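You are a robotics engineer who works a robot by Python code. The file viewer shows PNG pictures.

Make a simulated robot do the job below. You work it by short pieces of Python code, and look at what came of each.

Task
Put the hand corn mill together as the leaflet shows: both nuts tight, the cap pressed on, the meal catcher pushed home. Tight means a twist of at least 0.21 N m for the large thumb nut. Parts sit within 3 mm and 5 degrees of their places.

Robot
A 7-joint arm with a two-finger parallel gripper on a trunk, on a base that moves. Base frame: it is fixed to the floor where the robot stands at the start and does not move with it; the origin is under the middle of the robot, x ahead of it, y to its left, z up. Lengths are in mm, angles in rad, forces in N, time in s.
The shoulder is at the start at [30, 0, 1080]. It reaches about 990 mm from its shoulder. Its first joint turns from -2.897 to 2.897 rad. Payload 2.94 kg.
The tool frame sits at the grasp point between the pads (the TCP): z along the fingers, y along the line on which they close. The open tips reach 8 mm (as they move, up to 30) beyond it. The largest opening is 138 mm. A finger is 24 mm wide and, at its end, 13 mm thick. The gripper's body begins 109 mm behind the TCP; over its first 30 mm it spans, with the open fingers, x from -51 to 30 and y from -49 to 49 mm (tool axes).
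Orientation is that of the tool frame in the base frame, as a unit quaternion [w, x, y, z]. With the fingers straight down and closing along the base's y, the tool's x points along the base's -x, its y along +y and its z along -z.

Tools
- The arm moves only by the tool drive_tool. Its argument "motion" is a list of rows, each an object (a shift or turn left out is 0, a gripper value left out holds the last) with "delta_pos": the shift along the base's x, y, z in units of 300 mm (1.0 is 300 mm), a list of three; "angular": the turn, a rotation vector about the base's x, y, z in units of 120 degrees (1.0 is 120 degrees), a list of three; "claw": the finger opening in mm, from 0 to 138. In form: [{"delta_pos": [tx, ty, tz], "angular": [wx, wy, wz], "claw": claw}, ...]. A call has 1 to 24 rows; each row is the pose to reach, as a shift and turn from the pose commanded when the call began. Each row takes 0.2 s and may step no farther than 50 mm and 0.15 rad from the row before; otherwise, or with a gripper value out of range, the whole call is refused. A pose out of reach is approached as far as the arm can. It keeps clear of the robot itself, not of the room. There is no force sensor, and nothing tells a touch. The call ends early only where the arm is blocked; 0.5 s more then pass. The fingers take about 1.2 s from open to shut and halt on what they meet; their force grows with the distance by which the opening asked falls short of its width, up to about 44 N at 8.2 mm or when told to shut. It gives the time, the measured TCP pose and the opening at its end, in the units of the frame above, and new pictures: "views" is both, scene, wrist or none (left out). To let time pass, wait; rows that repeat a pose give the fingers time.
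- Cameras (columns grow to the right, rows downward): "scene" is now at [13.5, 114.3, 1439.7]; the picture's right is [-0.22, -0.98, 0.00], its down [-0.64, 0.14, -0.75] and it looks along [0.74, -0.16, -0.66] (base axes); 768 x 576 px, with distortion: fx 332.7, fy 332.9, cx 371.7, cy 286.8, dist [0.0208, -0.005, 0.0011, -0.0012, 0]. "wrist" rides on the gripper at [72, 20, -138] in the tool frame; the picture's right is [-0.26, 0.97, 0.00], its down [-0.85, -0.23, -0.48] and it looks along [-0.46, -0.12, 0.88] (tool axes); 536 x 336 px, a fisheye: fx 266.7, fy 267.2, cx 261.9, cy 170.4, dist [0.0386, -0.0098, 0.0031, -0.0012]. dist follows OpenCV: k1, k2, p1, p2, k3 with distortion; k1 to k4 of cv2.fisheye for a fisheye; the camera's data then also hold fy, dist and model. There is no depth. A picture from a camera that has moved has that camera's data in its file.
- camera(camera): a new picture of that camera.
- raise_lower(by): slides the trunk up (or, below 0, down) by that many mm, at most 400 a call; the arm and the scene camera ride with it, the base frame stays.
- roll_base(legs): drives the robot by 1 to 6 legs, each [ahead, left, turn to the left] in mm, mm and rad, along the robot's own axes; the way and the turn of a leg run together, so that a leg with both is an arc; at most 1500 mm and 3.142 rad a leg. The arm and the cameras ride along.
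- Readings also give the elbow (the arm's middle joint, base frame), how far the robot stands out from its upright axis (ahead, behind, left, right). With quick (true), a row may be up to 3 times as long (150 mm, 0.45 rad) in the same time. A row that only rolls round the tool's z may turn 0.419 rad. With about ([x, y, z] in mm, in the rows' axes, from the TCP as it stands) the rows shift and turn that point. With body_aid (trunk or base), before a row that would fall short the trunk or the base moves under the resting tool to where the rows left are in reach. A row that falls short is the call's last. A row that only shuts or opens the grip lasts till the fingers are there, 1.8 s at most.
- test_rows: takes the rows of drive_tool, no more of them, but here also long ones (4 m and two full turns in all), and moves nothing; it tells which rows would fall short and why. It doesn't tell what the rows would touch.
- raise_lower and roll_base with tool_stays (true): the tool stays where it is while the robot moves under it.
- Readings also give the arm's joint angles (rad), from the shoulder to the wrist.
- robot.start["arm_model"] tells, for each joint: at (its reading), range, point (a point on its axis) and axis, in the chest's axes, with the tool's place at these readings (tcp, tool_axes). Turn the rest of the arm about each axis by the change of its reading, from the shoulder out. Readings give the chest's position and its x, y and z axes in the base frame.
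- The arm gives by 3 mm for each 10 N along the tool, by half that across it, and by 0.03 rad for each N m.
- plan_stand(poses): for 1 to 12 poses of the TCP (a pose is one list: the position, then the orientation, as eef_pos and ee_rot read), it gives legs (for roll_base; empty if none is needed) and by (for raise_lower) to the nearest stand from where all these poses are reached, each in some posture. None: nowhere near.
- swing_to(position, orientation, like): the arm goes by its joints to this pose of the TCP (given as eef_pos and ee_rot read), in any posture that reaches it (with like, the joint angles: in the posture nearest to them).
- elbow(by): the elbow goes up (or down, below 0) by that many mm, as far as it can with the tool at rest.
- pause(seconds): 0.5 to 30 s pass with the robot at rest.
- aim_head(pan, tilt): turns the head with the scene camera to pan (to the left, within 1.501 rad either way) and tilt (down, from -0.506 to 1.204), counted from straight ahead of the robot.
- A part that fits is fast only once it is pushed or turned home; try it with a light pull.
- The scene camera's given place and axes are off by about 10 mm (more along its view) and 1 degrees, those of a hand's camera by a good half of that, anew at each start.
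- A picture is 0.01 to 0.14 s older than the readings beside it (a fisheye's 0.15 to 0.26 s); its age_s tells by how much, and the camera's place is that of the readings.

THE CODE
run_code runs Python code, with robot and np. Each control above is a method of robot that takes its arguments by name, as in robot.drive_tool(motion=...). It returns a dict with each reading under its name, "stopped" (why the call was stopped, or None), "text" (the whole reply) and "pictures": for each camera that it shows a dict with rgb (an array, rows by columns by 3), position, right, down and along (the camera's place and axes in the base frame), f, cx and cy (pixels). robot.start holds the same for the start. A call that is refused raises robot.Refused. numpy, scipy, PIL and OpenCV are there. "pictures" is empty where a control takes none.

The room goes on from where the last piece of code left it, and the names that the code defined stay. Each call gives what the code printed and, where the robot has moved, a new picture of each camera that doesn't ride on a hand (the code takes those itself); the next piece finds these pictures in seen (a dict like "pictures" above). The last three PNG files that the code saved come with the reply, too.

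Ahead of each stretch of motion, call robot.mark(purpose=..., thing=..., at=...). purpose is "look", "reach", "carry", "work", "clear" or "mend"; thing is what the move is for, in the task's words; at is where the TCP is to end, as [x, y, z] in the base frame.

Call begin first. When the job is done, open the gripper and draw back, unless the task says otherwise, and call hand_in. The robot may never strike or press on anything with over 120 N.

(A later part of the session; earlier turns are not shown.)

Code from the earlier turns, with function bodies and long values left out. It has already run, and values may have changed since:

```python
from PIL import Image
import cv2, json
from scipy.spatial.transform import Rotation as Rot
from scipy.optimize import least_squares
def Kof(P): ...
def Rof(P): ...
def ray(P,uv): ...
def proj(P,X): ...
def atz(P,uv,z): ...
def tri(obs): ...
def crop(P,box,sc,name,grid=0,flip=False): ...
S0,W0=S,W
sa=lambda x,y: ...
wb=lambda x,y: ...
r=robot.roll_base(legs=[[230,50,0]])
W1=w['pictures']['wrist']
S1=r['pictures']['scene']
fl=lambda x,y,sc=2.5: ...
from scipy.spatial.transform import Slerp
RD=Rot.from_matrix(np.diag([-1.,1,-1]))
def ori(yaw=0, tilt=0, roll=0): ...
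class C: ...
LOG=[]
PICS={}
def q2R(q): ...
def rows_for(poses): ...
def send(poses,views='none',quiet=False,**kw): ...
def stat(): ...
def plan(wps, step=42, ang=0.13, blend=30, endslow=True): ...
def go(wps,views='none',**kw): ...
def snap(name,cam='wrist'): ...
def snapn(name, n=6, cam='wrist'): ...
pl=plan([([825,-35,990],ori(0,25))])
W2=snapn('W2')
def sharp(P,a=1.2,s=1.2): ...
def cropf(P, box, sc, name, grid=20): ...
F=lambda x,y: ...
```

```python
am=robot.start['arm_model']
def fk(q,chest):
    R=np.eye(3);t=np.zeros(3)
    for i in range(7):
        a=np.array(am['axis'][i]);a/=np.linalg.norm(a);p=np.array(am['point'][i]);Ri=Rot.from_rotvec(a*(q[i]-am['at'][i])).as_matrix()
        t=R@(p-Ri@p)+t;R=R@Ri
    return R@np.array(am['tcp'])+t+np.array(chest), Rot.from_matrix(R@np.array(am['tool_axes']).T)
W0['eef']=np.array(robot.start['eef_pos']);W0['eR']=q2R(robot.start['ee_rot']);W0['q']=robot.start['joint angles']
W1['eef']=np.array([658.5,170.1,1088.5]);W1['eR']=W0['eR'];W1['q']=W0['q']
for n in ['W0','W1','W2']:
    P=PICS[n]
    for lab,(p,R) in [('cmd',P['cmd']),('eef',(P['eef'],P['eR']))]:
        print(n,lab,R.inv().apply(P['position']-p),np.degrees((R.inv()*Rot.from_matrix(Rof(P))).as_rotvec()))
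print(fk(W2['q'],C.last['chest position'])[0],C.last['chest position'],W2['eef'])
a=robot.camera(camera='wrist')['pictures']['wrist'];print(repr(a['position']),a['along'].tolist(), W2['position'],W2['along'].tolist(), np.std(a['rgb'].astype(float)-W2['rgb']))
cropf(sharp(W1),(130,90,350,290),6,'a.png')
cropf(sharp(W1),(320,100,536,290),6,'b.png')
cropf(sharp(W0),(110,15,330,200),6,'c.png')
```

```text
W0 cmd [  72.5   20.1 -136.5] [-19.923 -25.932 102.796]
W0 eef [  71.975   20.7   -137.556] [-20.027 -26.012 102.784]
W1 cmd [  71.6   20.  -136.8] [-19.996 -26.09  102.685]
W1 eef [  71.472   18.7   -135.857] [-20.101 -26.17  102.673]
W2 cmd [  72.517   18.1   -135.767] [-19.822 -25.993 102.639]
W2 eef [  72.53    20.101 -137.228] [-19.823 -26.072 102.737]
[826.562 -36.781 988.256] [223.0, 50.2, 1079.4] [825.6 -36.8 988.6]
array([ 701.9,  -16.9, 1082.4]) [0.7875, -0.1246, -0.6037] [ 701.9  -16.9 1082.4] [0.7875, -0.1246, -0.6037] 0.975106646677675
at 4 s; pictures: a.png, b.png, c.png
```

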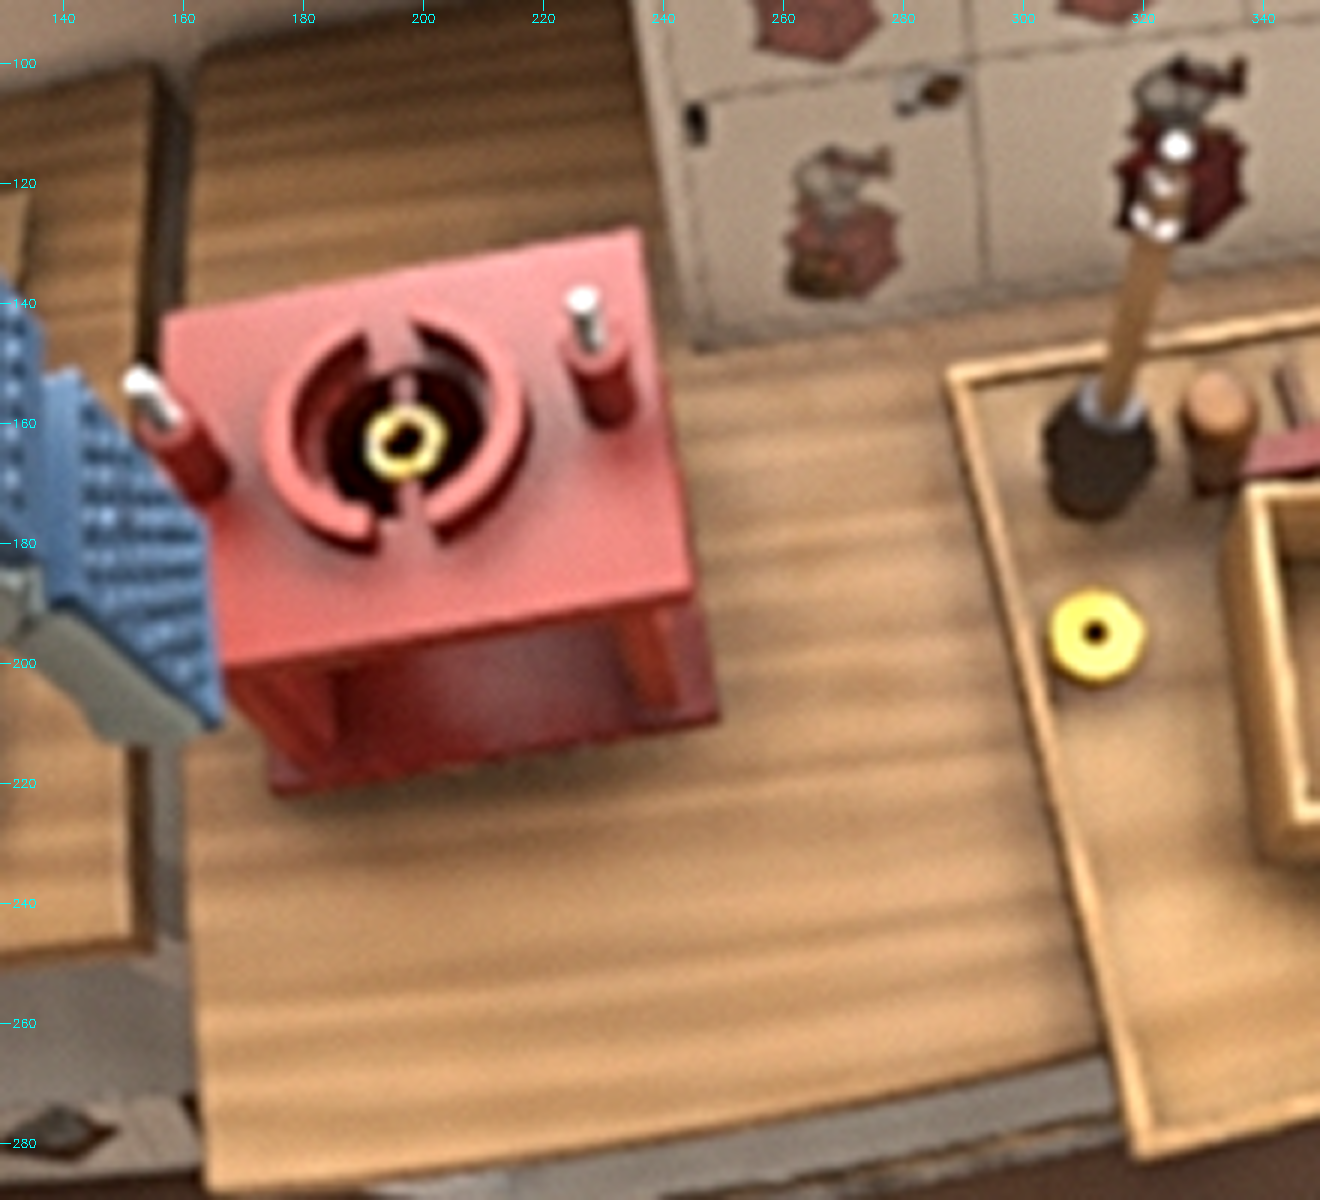

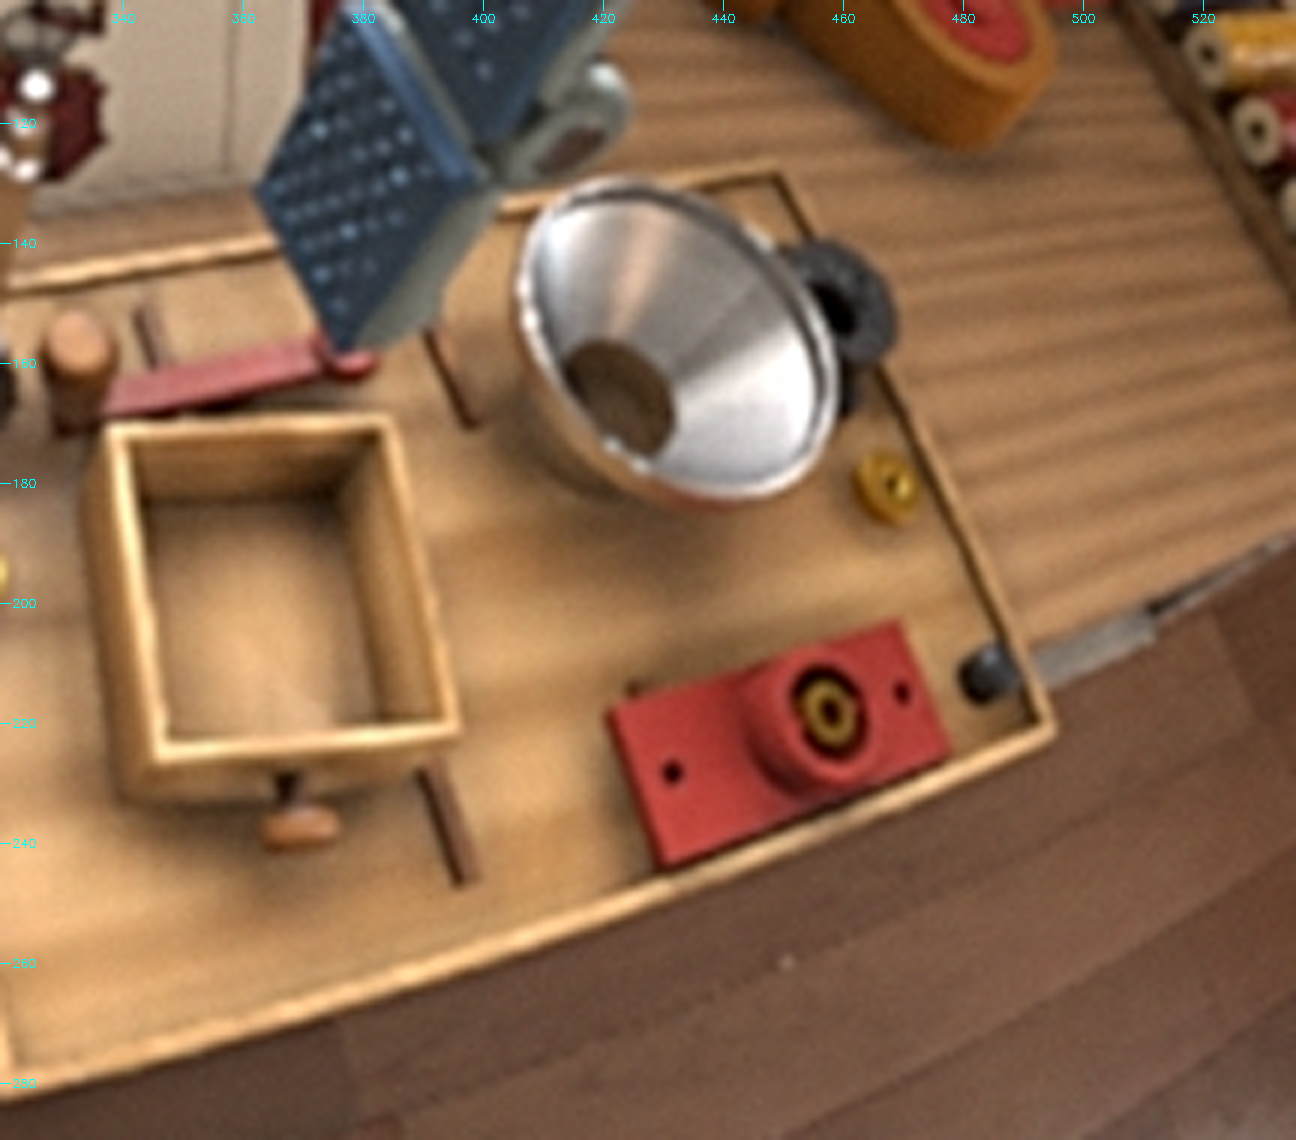

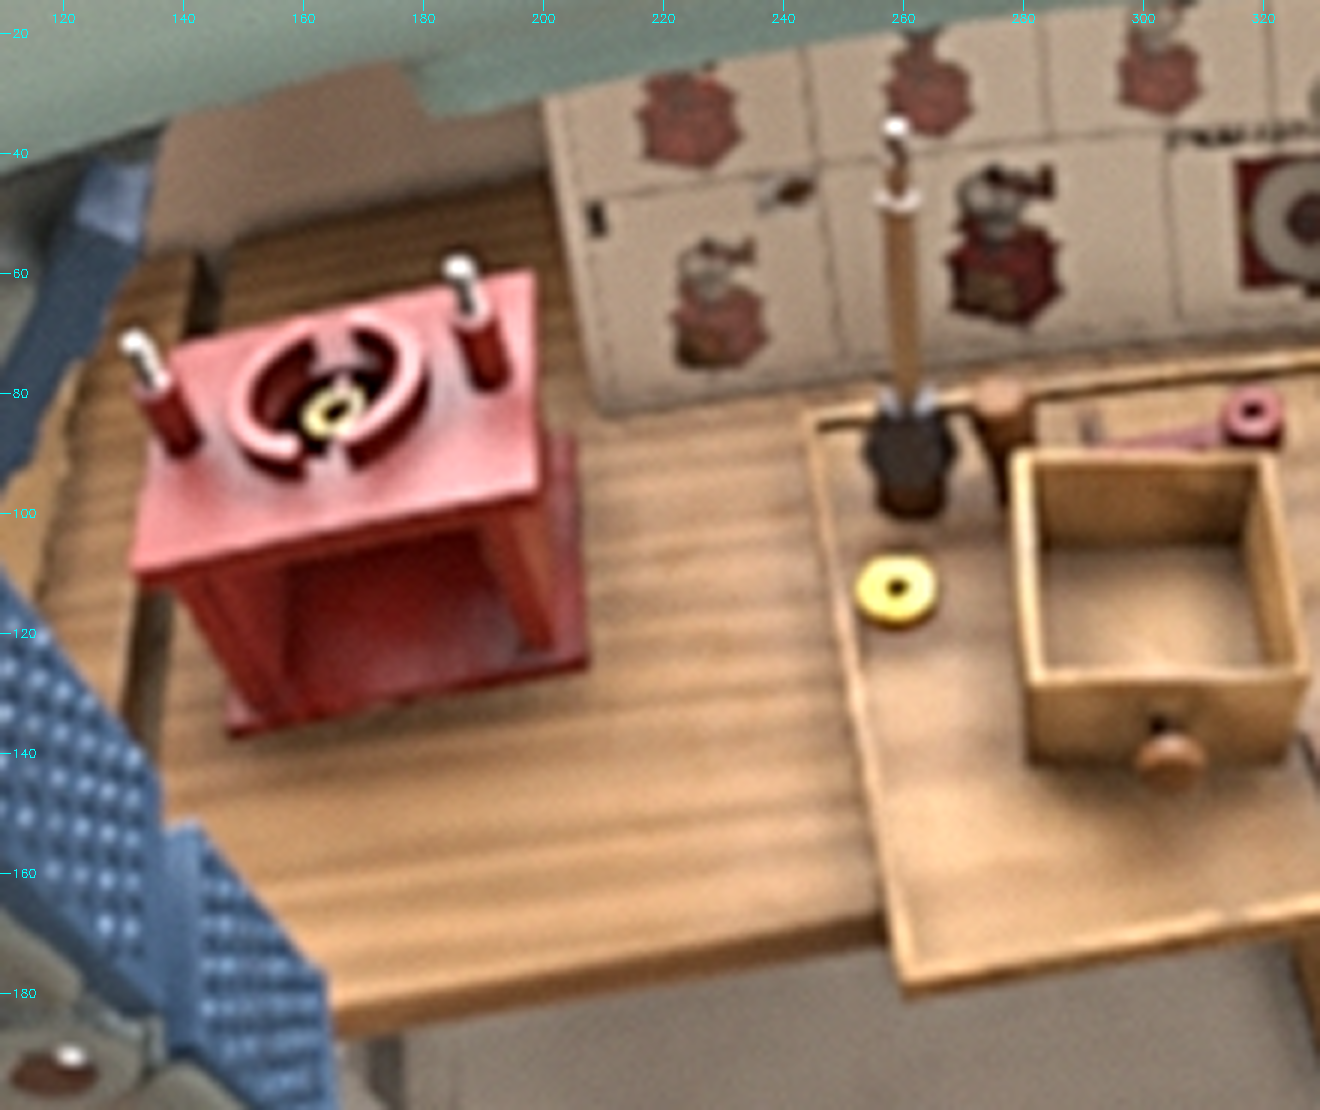

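```python
M0p=np.array([72.1,19.8,-137.0]); M0R=Rot.from_rotvec(np.radians([-19.95,-26.06,102.73]))
OBS={}   # (pic,point)->(u,v) in the raw picture
TOOLOBS=[]
def addf(pic,x0,y0,sc,d,sig=0.5):
    for k,(X,Y) in d.items(): OBS[(pic,k)]=(np.array(F(x0+(X+.5)/sc-.5,y0+(Y+.5)/sc-.5)),sig)
addf('W1',130,90,6,dict(studR=(582,299),studL=(140,382),bush=(404,439),mBR=(638,229),mBL=(164,318),mFR=(692,581),bFR=(720,720),bFL=(272,797),shaft=(1177,146),nutL=(1095,632),tBL=(947,370),tFL=(1137,1160),l9=(695,123)))
addf('W0',110,15,6,dict(studR=(459,266),studL=(133,343),bush=(334,411),mBR=(532,271),mBL=(172,354),mFR=(537,489),mFL=(133,574),bFR=(590,665),bFL=(229,738),shaft=(896,127),nutL=(897,586),tBL=(803,411),tFL=(905,995),l9=(597,219),crank=(1253,410),dFL=(1030,683),dFR=(1308,678),dBL=(1013,450),dBR=(1273,450)))
addf('W2',0,240,6,dict(studR=(338,350),bush=(300,468),mBR=(634,214),mBL=(167,236),shaft=(1066,211),l9=(826,45)))
addf('W2',290,230,6,dict(crank=(345,535),tBR=(1140,28),nutR=(1376,547)))
addf('W1',320,100,6,dict(tBR=(782,171),nutR=(893,484),dFL=(158,760),dFR=(460,735),dBL=(106,423),dBR=(390,414)))
def toolpose(P):
    Rc=Rot.from_matrix(Rof(P))*M0R.inv(); pc=P['position']-Rc.apply(M0p)
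    R=Rot.concatenate([Rc,P['eR']]).mean(); return (pc+P['eef'])/2,R
CAL=dict(m=np.zeros(6),d={},X={})
def campose(P,m,d=None):
    p,R=toolpose(P) if 'tp' not in P else P['tp']
    if d is not None: p=p+d[:3]; R=Rot.from_rotvec(np.radians(d[3:]))*R
    return p+R.apply(M0p+m[:3]), (R*Rot.from_rotvec(np.radians(m[3:]))*M0R).as_matrix(),p,R
def mk(P,pos,R):
    Q=dict(P);Q['position']=pos;Q['right'],Q['down'],Q['along']=R.T;return Q
def cal(name):
    P=PICS[name];pos,R,p,Rt=campose(P,CAL['m'],CAL['d'].get(name));Q=mk(P,pos,R);Q['tool']=(p,Rt);return Q
def toolcam(m=None):
    m=CAL['m'] if m is None else m
    return mk(W2,M0p+m[:3],(Rot.from_rotvec(np.radians(m[3:]))*M0R).as_matrix())
def BA(verbose=True,extra=None,sp=0.5,sr=0.1):
    cnt={}
    for (a,b) in OBS: cnt.setdefault(b,[]).append(a)
    pts=[k for k in cnt if len(cnt[k])>1]; pics=sorted({a for a,b in OBS if b in pts})
    for a in pics: PICS[a]['tp']=toolpose(PICS[a])
    X0=[CAL['X'][k] if k in CAL['X'] else tri([(cal(a),OBS[(a,k)][0]) for a in cnt[k]])[0] for k in pts]
    x0=np.r_[CAL['m'],np.concatenate([CAL['d'].get(a,np.zeros(6)) for a in pics]),np.ravel(X0)]
    idx={a:[i for i,k in enumerate(pts) if (a,k) in OBS] for a in pics}
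    uv={a:np.array([OBS[(a,pts[i])][0] for i in idx[a]]) for a in pics}; sg={a:np.array([OBS[(a,pts[i])][1] for i in idx[a]])[:,None] for a in pics}
    def un(x): return x[:6],x[6:6+6*len(pics)].reshape(-1,6),x[6+6*len(pics):].reshape(-1,3)
    def res(x,rep=False):
        m,d,X=un(x);o=[m[:3]/4,m[3:]/.5]
        for j,a in enumerate(pics):
            pos,R,_,_=campose(PICS[a],m,d[j]);e=proj(mk(PICS[a],pos,R),X[idx[a]])-uv[a]
            o+=[(e/sg[a]).ravel(),d[j,:3]/sp,d[j,3:]/sr]
            if rep: print(a,'rms %.2f'%np.sqrt((e**2).mean()),'d',d[j].round(2),[(pts[i],v.round(1).tolist()) for i,v in zip(idx[a],e) if np.abs(v).max()>2.2*OBS[(a,pts[i])][1]])
        if TOOLOBS:
            e=proj(toolcam(m),np.array([t[0] for t in TOOLOBS]))-np.array([t[1] for t in TOOLOBS]);o.append((e/np.array([t[2] for t in TOOLOBS])[:,None]).ravel())
            if rep: print('tool',e.round(1).tolist())
        if extra: o.append(extra(dict(zip(pts,X))))
        return np.concatenate(o)
    s=least_squares(res,x0,loss='soft_l1',f_scale=2,x_scale='jac')
    m,d,X=un(s.x);CAL['m']=m;CAL['d']=dict(zip(pics,d));CAL['X']=dict(zip(pts,X))
    cov=np.sqrt(np.diag(np.linalg.inv(s.jac.T@s.jac)));cm,cd,cX=un(cov)
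    if verbose:
        res(s.x,True);print('mount',m.round(2),'+-',cm.round(2))
        for k,v,c in zip(pts,X,cX): print(' ',k,v.round(1),c.round(1))
BA()
print([F(*proj(toolcam(),[x,y,8])) for x in(12,-12) for y in (68.9,-68.9)])
cropf(sharp(W2),(95,130,195,230),9,'a.png',10)
cropf(sharp(W2),(345,80,445,180),9,'b.png',10)
```

```text
W0 rms 0.17 d [ 0.07  0.03  0.08  0.03 -0.03  0.03] []
W1 rms 0.13 d [-0.08 -0.02  0.02 -0.03 -0.01 -0.03] []
W2 rms 0.14 d [ 0.01 -0.   -0.1  -0.01  0.02  0.  ] []
mount [ 3.03  0.01 -0.23  0.23 -0.57 -0.07] +- [3.51 4.   2.95 0.36 0.27 0.17]
  studR [826.3 197.5 886.9] [4.  4.5 4.1]
  studL [834.6 318.5 887. ] [5.  4.7 5.4]
  bush [831.6 258.4 833.8] [4.3 4.7 4.6]
  mBR [885.9 178.  834.7] [4.2 4.6 4.4]
  mBL [895.7 329.7 833.9] [4.4 4.7 5.1]
  mFR [768.7 186.6 829.7] [4.8 4.6 4.9]
  bFR [761.4 187.5 737.6] [5.3 4.9 5.7]
  bFL [770.7 337.7 736.8] [5.4 5.2 6.2]
  shaft [810.7  45.8 920.3] [3.9 4.3 3.6]
  nutL [752.8  65.4 754.3] [5.2 4.9 5.3]
  tBL [862.1  81.6 750. ] [5.9 5.  6.2]
  tFL [592.5 101.8 738.1] [5.1 5.  5. ]
  l9 [943.3 150.1 811.8] [4.5 4.7 4.6]
  crank [792.6 -93.  773.3] [4.4 4.6 5.4]
  dFL [667.7  37.8 792.9] [4.9 4.8 4.6]
  dFR [645.4 -54.3 794.2] [4.9 5.  4.7]
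  dBL [772.1  14.6 795.7] [5.1 4.9 5. ]
  dBR [751.4 -81.9 792.1] [5.1 5.2 5.1]
  tBR [ 852.9 -419.3  692.5] [10.6 23.5 24.3]
  nutR [ 679.5 -318.9  745.2] [4.6 7.9 9.9]
[(np.float64(166.03690468549019), np.float64(212.3073524418985)), (np.float64(377.7319747697124), np.float64(160.29485210389427)), (np.float64(163.04993411893616), np.float64(177.49598723896568)), (np.float64(362.9811249054366), np.float64(131.47881830350258))]
at 4 s; pictures: a.png, b.png
```

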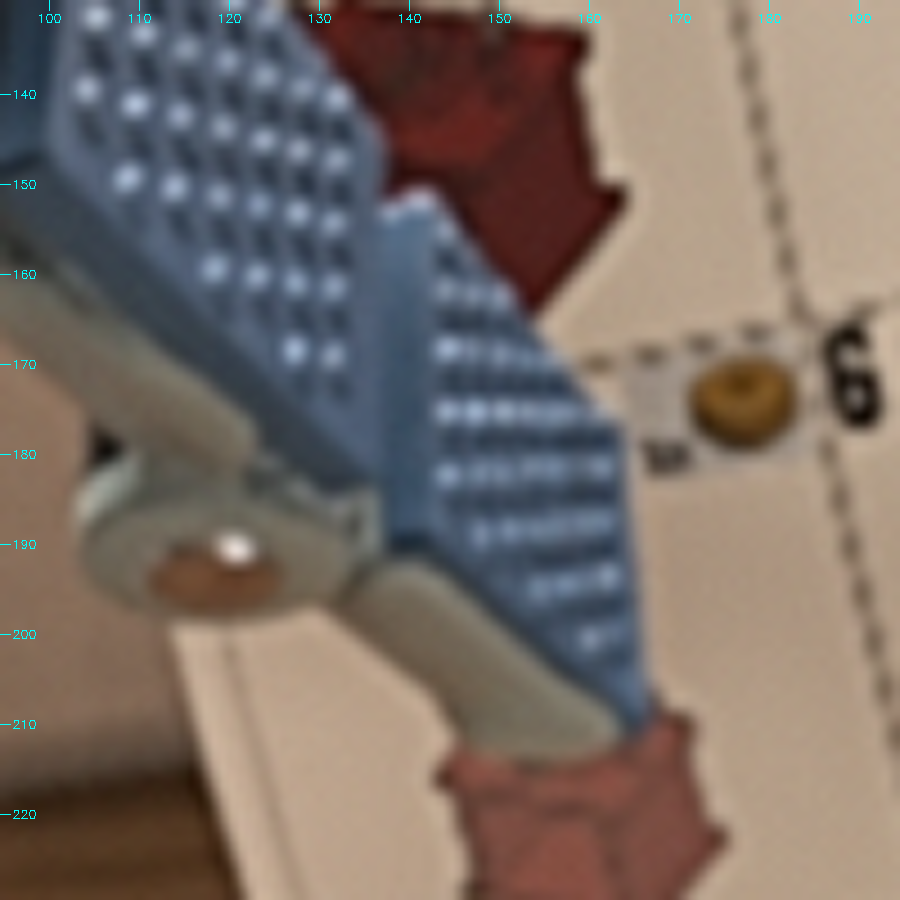

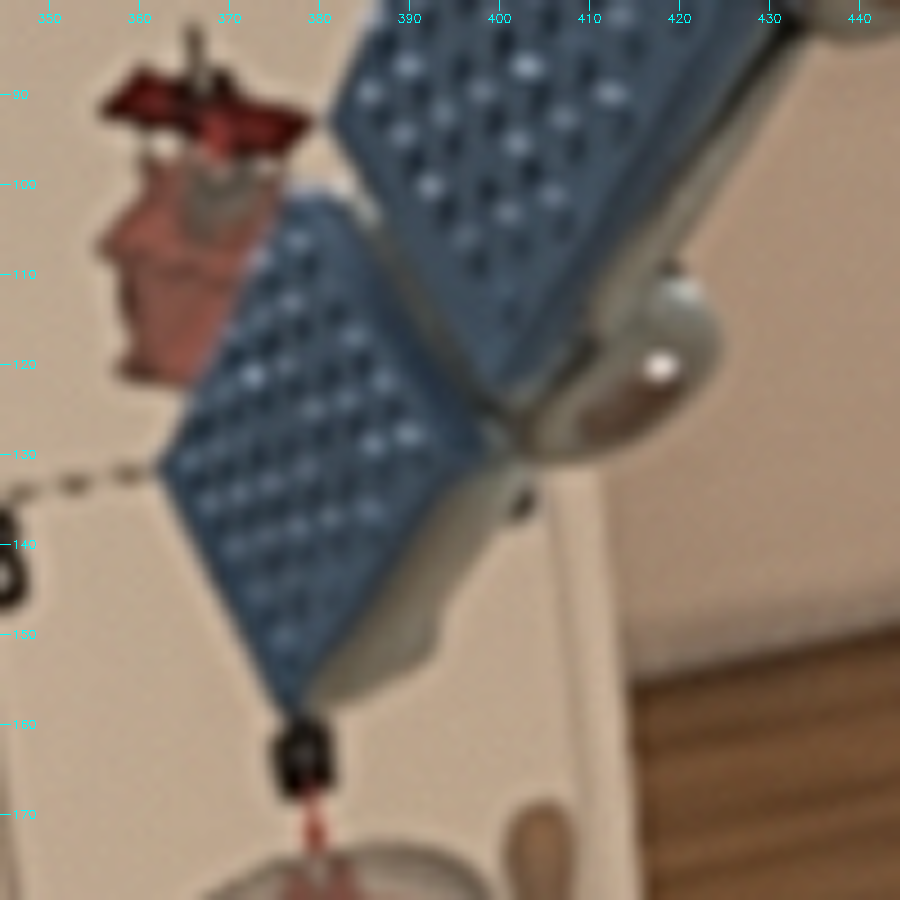

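```python
TOOLOBS[:]=[([12,68.9,8],F(166.5,210.7),.8),([-12,68.9,8],F(163.5,176.3),.8),([12,-68.9,8],F(377,159.7),.8),([-12,-68.9,8],F(362,131.3),.8)]
del OBS[('W1','tBR')]
BA(False); print(CAL['m'],CAL['X']['shaft'])
robot.mark(purpose='reach',thing='shaft with grinding cone',at=[811,46,920])
go([([811,46,965],ori(0,0),50)])
W3=snapn('W3')
cropf(sharp(W3),(0,0,536,336),3,'a.png')
cropf(sharp(W3),(220,140,340,290),8,'b.png',10)
```

```text
[ 3.818  0.315 -1.133  0.321 -0.447 -0.113] [809.365  45.8   920.541]
t 5.6 cmd [811.  46. 965.] meas-cmd [-1.4  2.2 -0.2] rot err(deg) [-0.229  0.229 -0.115] grip 49.6 q [-0.127, 0.597, -0.195, 1.438, 0.119, 1.122, -0.086] chestz 1079.4
at 6 s; pictures: scene, a.png, b.png
```

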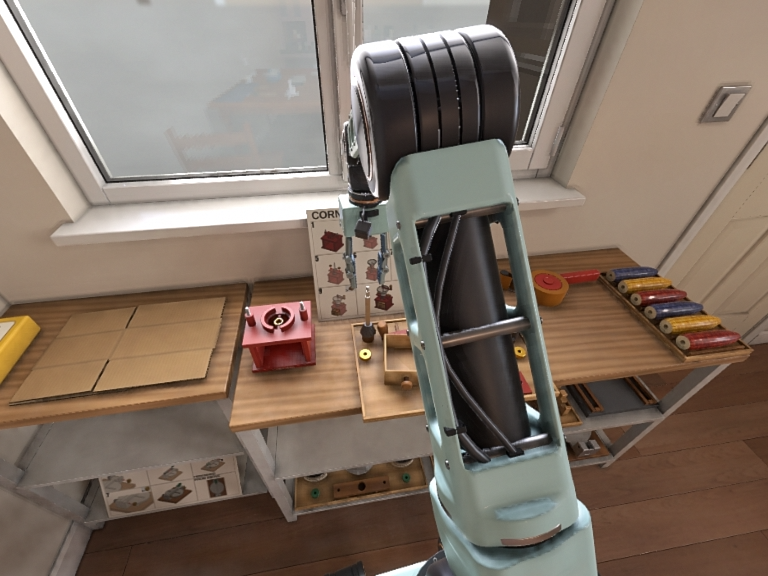

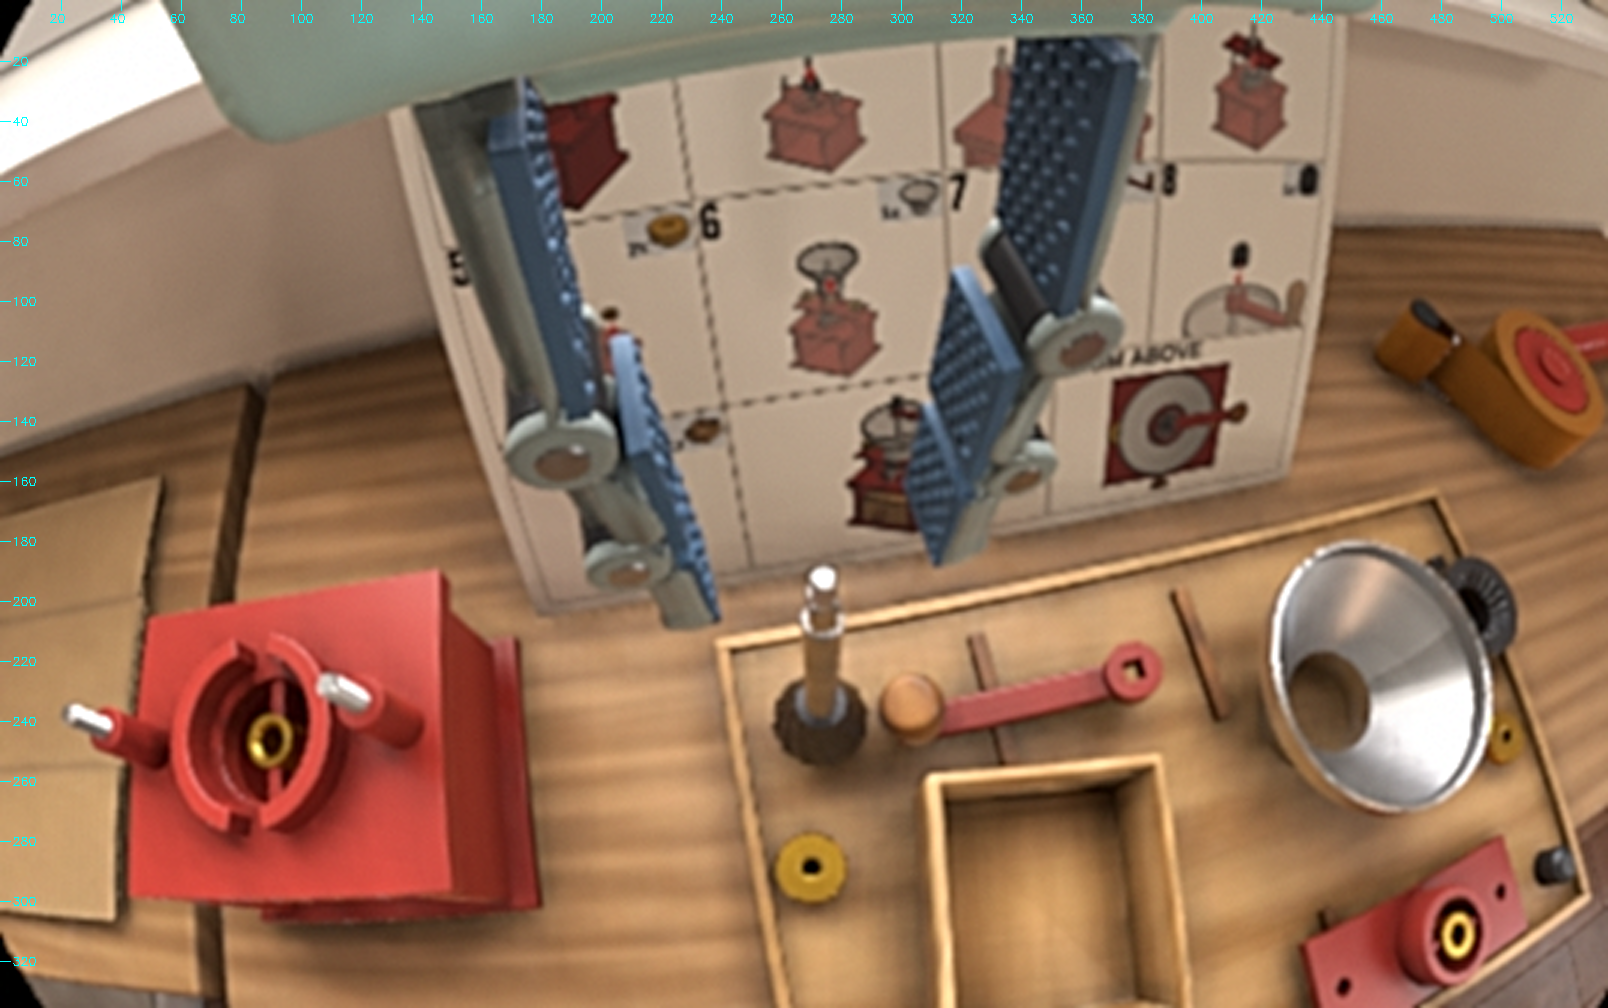

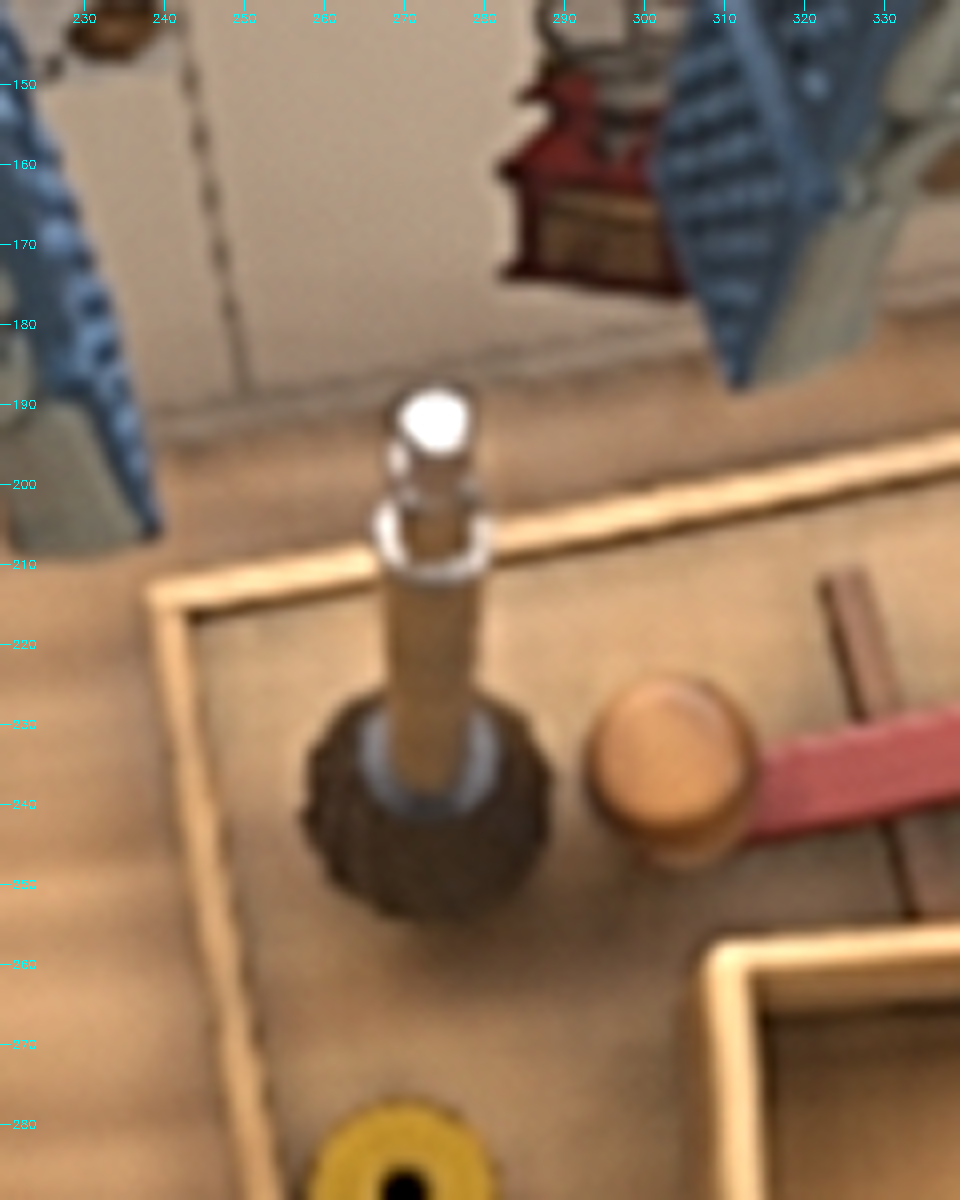

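```python
cropf(sharp(W3,.6),(10,180,190,320),8,'a.png',10)
cropf(W3,(258,180,290,220),28,'b.png',5)
cropf(sharp(W3,.6),(360,155,536,336),7,'c.png',10)
```

```text
at 6 s; pictures: a.png, b.png, c.png
```

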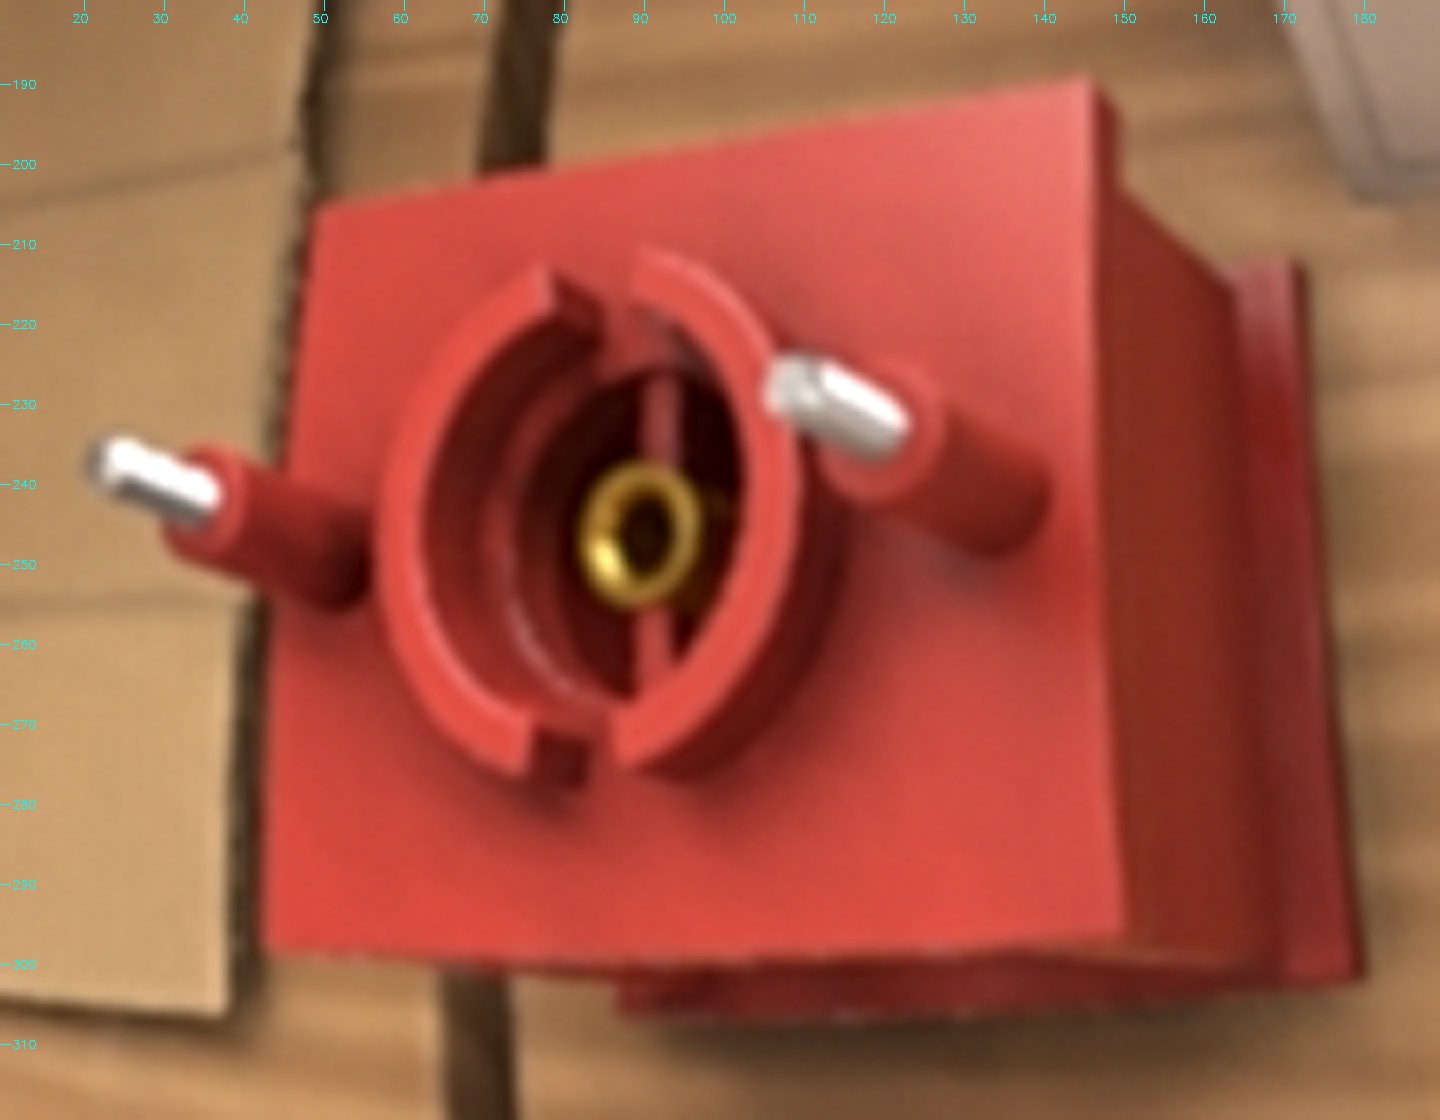

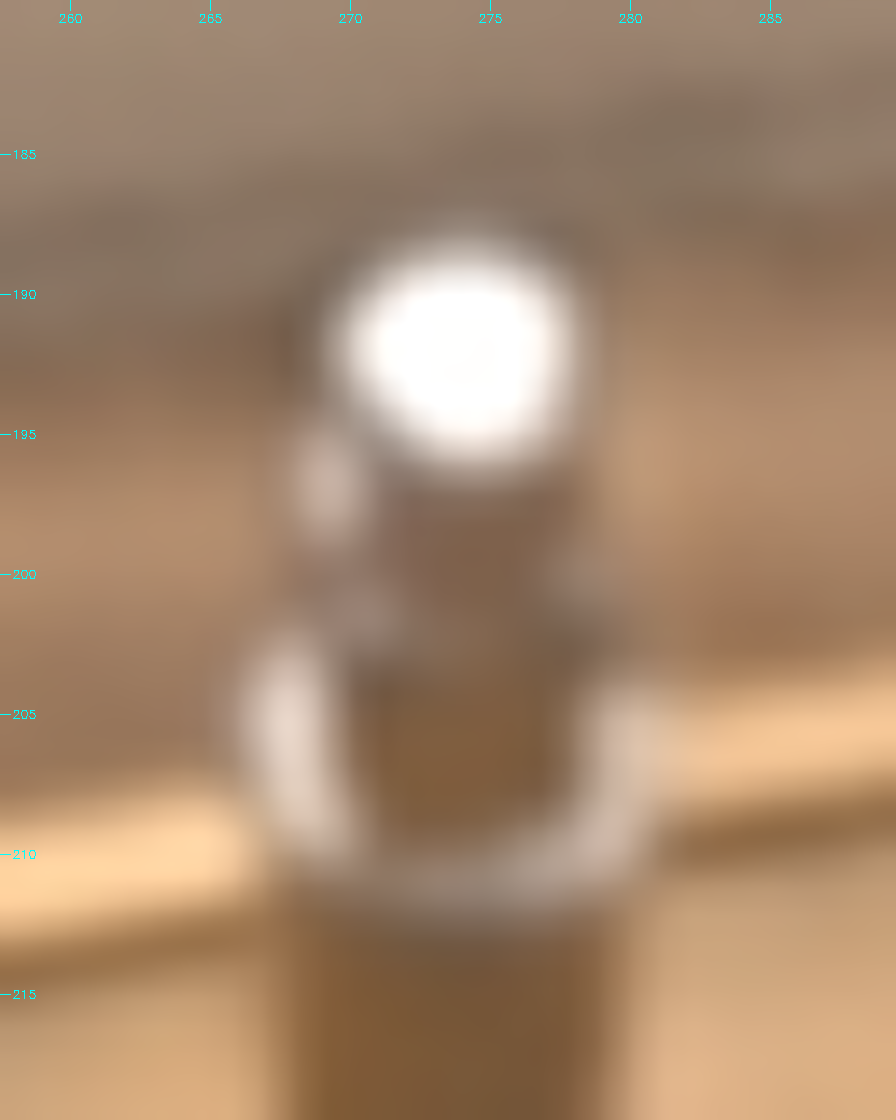

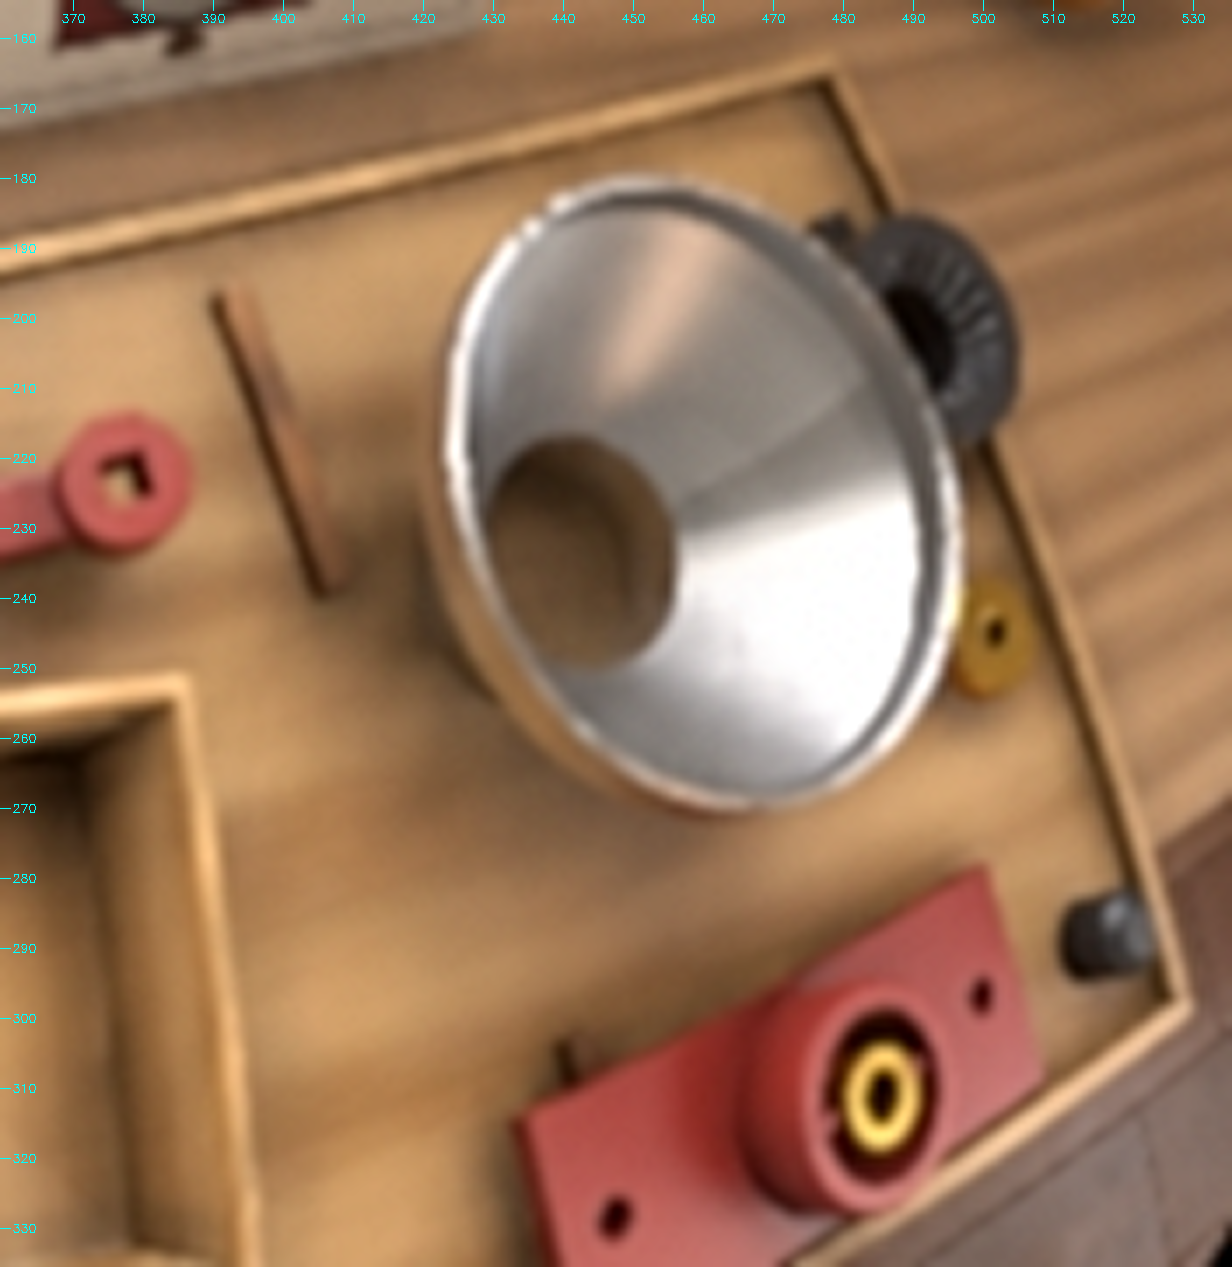

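```python
addf('W3',10,180,8,dict(bush=(641,533),mBR=(1090,76),mBL=(317,210),mFR=(1123,932),mFL=(264,950),bFR=(1366,980),bFL=(617,1020)))
addf('W3',10,180,8,dict(studR=(790,385),studL=(110,462)),0.9)
addf('W3',258,180,28,dict(shaft=(462,352)))
addf('W3',360,155,7,dict(crank=(125,477),tBR=(833,58),nutR=(995,631),dBR=(189,675),brL=(617,1217),brR=(982,996),brC=(883,1095),tFR=(1195,1010),brBR=(985,863),brBL=(522,1119)))
addf('W3',220,140,8,dict(tBL=(146,592),dBL=(706,950)))
addf('W3',0,0,3,dict(nutL=(811,866)),.6)
addf('W1',320,100,6,dict(brL=(672,772),brR=(903,692),brC=(830,710),tFR=(1057,733),brBR=(900,620),brBL=(612,712)))
addf('W2',0,0,3,dict(l6=(569,518),l7=(806,470),l8=(1036,428),lknob=(1095,752)),.6)
addf('W3',0,0,3,dict(l6=(709,222),l7=(957,192),l8=(1168,180),lknob=(1159,483)),.6)
BA()
T=toolcam()
for uv in [(239.3,206.5),(311.7,188.5),(301,161)]:
    d=ray(T,F(*uv)); y=24.8 if uv[0]<270 else -24.8; print(T['position']+d*(y-T['position'][1])/d[1])
```

```text
W0 rms 0.23 d [ 0.17  0.07  0.19  0.04 -0.06  0.04] []
W1 rms 0.18 d [-0.35  0.02 -0.04 -0.04  0.04 -0.01] []
W2 rms 0.20 d [-0.5   0.32  0.2   0.09  0.15 -0.04] []
W3 rms 0.20 d [ 0.77 -0.42 -0.36 -0.07 -0.14  0.03] []
tool [[-0.1, -0.3], [-0.1, -0.2], [0.3, -0.0], [-0.1, 0.2]]
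mount [ 3.93  0.4  -1.27  0.34 -0.48 -0.1 ] +- [0.54 0.64 0.65 0.19 0.16 0.12]
  studR [824.  197.6 888.1] [1.1 0.9 1.5]
  studL [832.6 318.4 887.2] [1.6 1.3 2.2]
  bush [828.6 257.8 835.4] [1.2 1.1 1.8]
  mBR [883.2 178.1 836. ] [1.4 1.  1.8]
  mBL [893.2 329.4 834.8] [1.6 1.4 2.2]
  mFR [763.3 186.4 835.4] [1.1 0.9 1.8]
  bFR [758.8 186.7 739.1] [1.3 1.2 2.3]
  bFL [767.8 337.1 740.3] [1.5 1.6 2.7]
  shaft [808.5  46.  921.6] [0.9 0.6 1.2]
  nutL [750.4  65.1 756.3] [1.3 1.1 2.3]
  tBL [859.3  81.7 752.1] [1.8 1.1 2.9]
  tFL [590.3 101.6 740.9] [1.4 1.3 3.4]
  l9 [940.5 150.  812.9] [2.  1.1 2.2]
  mFL [773.  336.9 835.4] [1.3 1.6 2.1]
  crank [788.2 -91.4 778.3] [1.3 1.2 2.5]
  dFL [665.6  37.9 795.4] [1.6 1.4 3. ]
  dFR [643.4 -53.9 796.8] [1.6 1.9 3.2]
  dBL [769.6  15.1 798.1] [1.2 1.  2.1]
  dBR [747.9 -80.  796.4] [1.2 1.4 2.2]
  tBR [ 826.8 -359.2  750.8] [3.2 9.1 8.3]
  nutR [ 676.5 -310.   756.1] [1.3 4.7 5.1]
  brL [ 610.8 -147.3  759.3] [1.4 2.5 3.7]
  brR [ 601.8 -266.9  752.3] [1.6 4.  4.5]
  brC [ 606.5 -207.8  776.8] [1.5 3.1 3.8]
  tFR [ 558.9 -338.8  751.2] [2.  5.  4.9]
  brBR [ 627.3 -287.   747.4] [1.5 4.5 4.8]
  brBL [ 638.3 -136.8  754.4] [1.3 2.5 3.9]
  l6 [976.3  46.1 890.6] [3.4 0.9 2.8]
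  l7 [970.2 -55.8 890.8] [3.3 1.3 2.7]
  l8 [ 964.7 -159.1  889.4] [3.8 2.8 3.1]
  lknob [ 881.1 -162.   754.7] [3.2 3.3 5.9]
[20.994 24.8    4.426]
[ 12.273 -24.8    27.165]
[-11.098 -24.8    28.96 ]
at 6 s; pictures: none, as the robot has not moved
```

```python
def vline(P,uv,xy):
    d=ray(P,uv);o=P['position'];t=np.dot(np.array(xy)-o[:2],d[:2])/np.dot(d[:2],d[:2]);X=o+t*d;return X
def circ(c,r,z,n=48,a0=0,a1=360):
    a=np.radians(np.linspace(a0,a1,n));return np.c_[c[0]+r*np.cos(a),c[1]+r*np.sin(a),np.full(n,z)]
def over(P,box,sc,name,curves=(),pts=(),shp=.6,flip=True,ret=False):
    x0,y0,x1,y1=[int(v) for v in box]; H,Wd=P['rgb'].shape[:2]; x0=max(x0,0);y0=max(y0,0);x1=min(x1,Wd);y1=min(y1,H)
    im=sharp(P,shp)['rgb']; im=im[::-1,::-1] if flip else im
    im=cv2.resize(np.ascontiguousarray(im[y0:y1,x0:x1]),None,fx=sc,fy=sc,interpolation=cv2.INTER_CUBIC)
    def tp(X):
        uv=proj(P,np.array(X,float).reshape(-1,3))
        if flip: uv=np.array([Wd-1,H-1])-uv
        return (uv-[x0,y0]+.5)*sc-.5
    cols=[(0,255,0),(0,255,255),(255,0,255),(255,255,0),(80,120,255)]
    for i,c in enumerate(curves): cv2.polylines(im,[(tp(c)*16).astype(np.int32)],False,cols[i%5],1,cv2.LINE_AA,4)
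    for p in pts: cv2.drawMarker(im,tuple(int(round(v)) for v in tp(p)[0]),(0,255,0),cv2.MARKER_CROSS,10,1)
    if ret: return im
    Image.fromarray(im).save(name)
def hcat(ims,name):
    h=max(i.shape[0] for i in ims); Image.fromarray(np.hstack([np.pad(i,((0,h-i.shape[0]),(0,4),(0,0))) for i in ims])).save(name)
def boxat(P,X,hw,hh=None):
    u,v=F(*proj(P,X));hh=hh or hw;return (u-hw,v-hh,u+hw,v+hh)
cx=(808.5,46)
def f6(x0,y0,X,Y,sc=6): return F(x0+(X+.5)/sc-.5,y0+(Y+.5)/sc-.5)
print('shoulder',tri([(cal('W3'),F(273.8,206.2)),(cal('W1'),f6(130,90,1158,216)),(cal('W0'),f6(110,15,897,198)),(cal('W2'),f6(0,240,1143,315))]))
print('conetop',tri([(cal('W3'),F(273.3,235.3)),(cal('W1'),f6(130,90,1112,402)),(cal('W0'),f6(110,15,906,404)),(cal('W2'),f6(0,240,1332,545))]))
print('conebase',tri([(cal('W3'),F(273,240.5)),(cal('W1'),f6(130,90,1100,446)),(cal('W0'),f6(110,15,908,452))]))
cv=[circ(cx,3,921.6),circ(cx,5,897),circ(cx,9,785),circ(cx,19,762),circ(cx,14,742)]
hcat([over(cal(n),boxat(cal(n),[*cx,z],30,55),8,'',cv,ret=True) for n,z in[('W0',840),('W1',850),('W2',880)]],'a.png')
```

```text
shoulder (array([808.569,  46.297, 892.52 ]), array([0.693, 0.173, 0.231, 0.481]))
conetop (array([808.247,  45.815, 795.225]), array([0.965, 0.574, 0.568, 0.816]))
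conebase (array([807.086,  46.285, 769.519]), array([0.501, 0.368, 0.405]))
at 6 s; pictures: a.png
```

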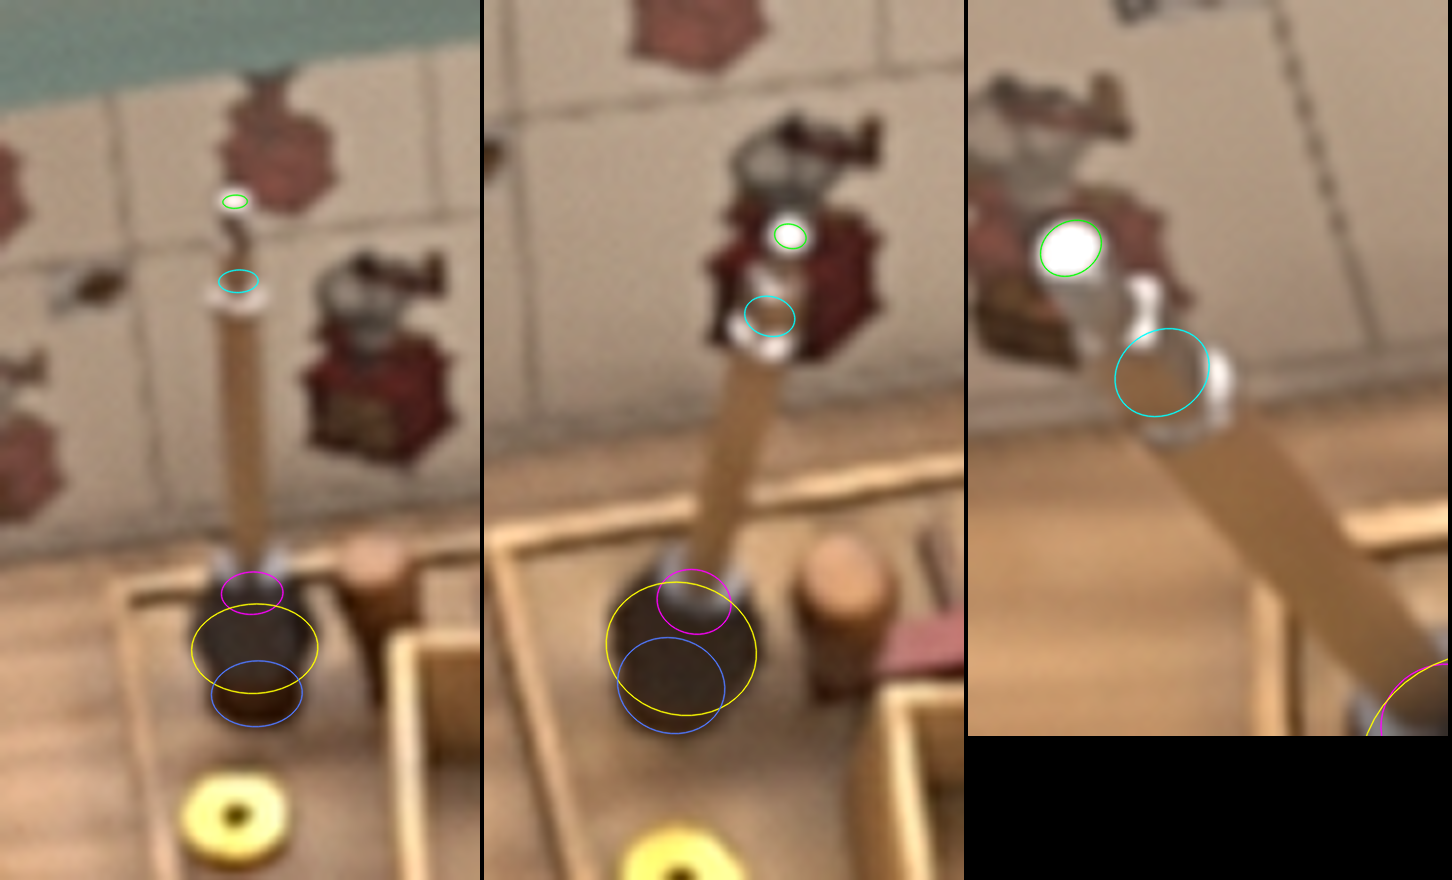

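```python
def rect(c,hx,hy,z,yaw=0,n=1):
    R=Rot.from_euler('z',yaw,degrees=True).as_matrix()[:2,:2]
    p=np.array([[hx,hy],[-hx,hy],[-hx,-hy],[hx,-hy],[hx,hy]]);t=np.linspace(0,4,4*n+1);p=np.c_[np.interp(t,range(5),p[:,0]),np.interp(t,range(5),p[:,1])]@R.T+np.array(c[:2]);return np.c_[p,np.full(len(p),z)]
cv=[rect(cx,4,4,907,0),rect(cx,4,4,893,0),circ(cx,6,893),circ(cx,3.3,921.6)]
hcat([over(cal(n),boxat(cal(n),[*cx,905],hw,hw+4),sc,'',cv,ret=True,shp=1.5) for n,hw,sc in[('W2',18,20),('W3',13,26)]],'a.png')
hcat([over(cal(n),boxat(cal(n),[*cx,905],hw,hw+4),sc,'',[],ret=True,shp=1.5) for n,hw,sc in[('W2',18,20),('W3',13,26)]],'b.png')
```

```text
at 6 s; pictures: a.png, b.png
```

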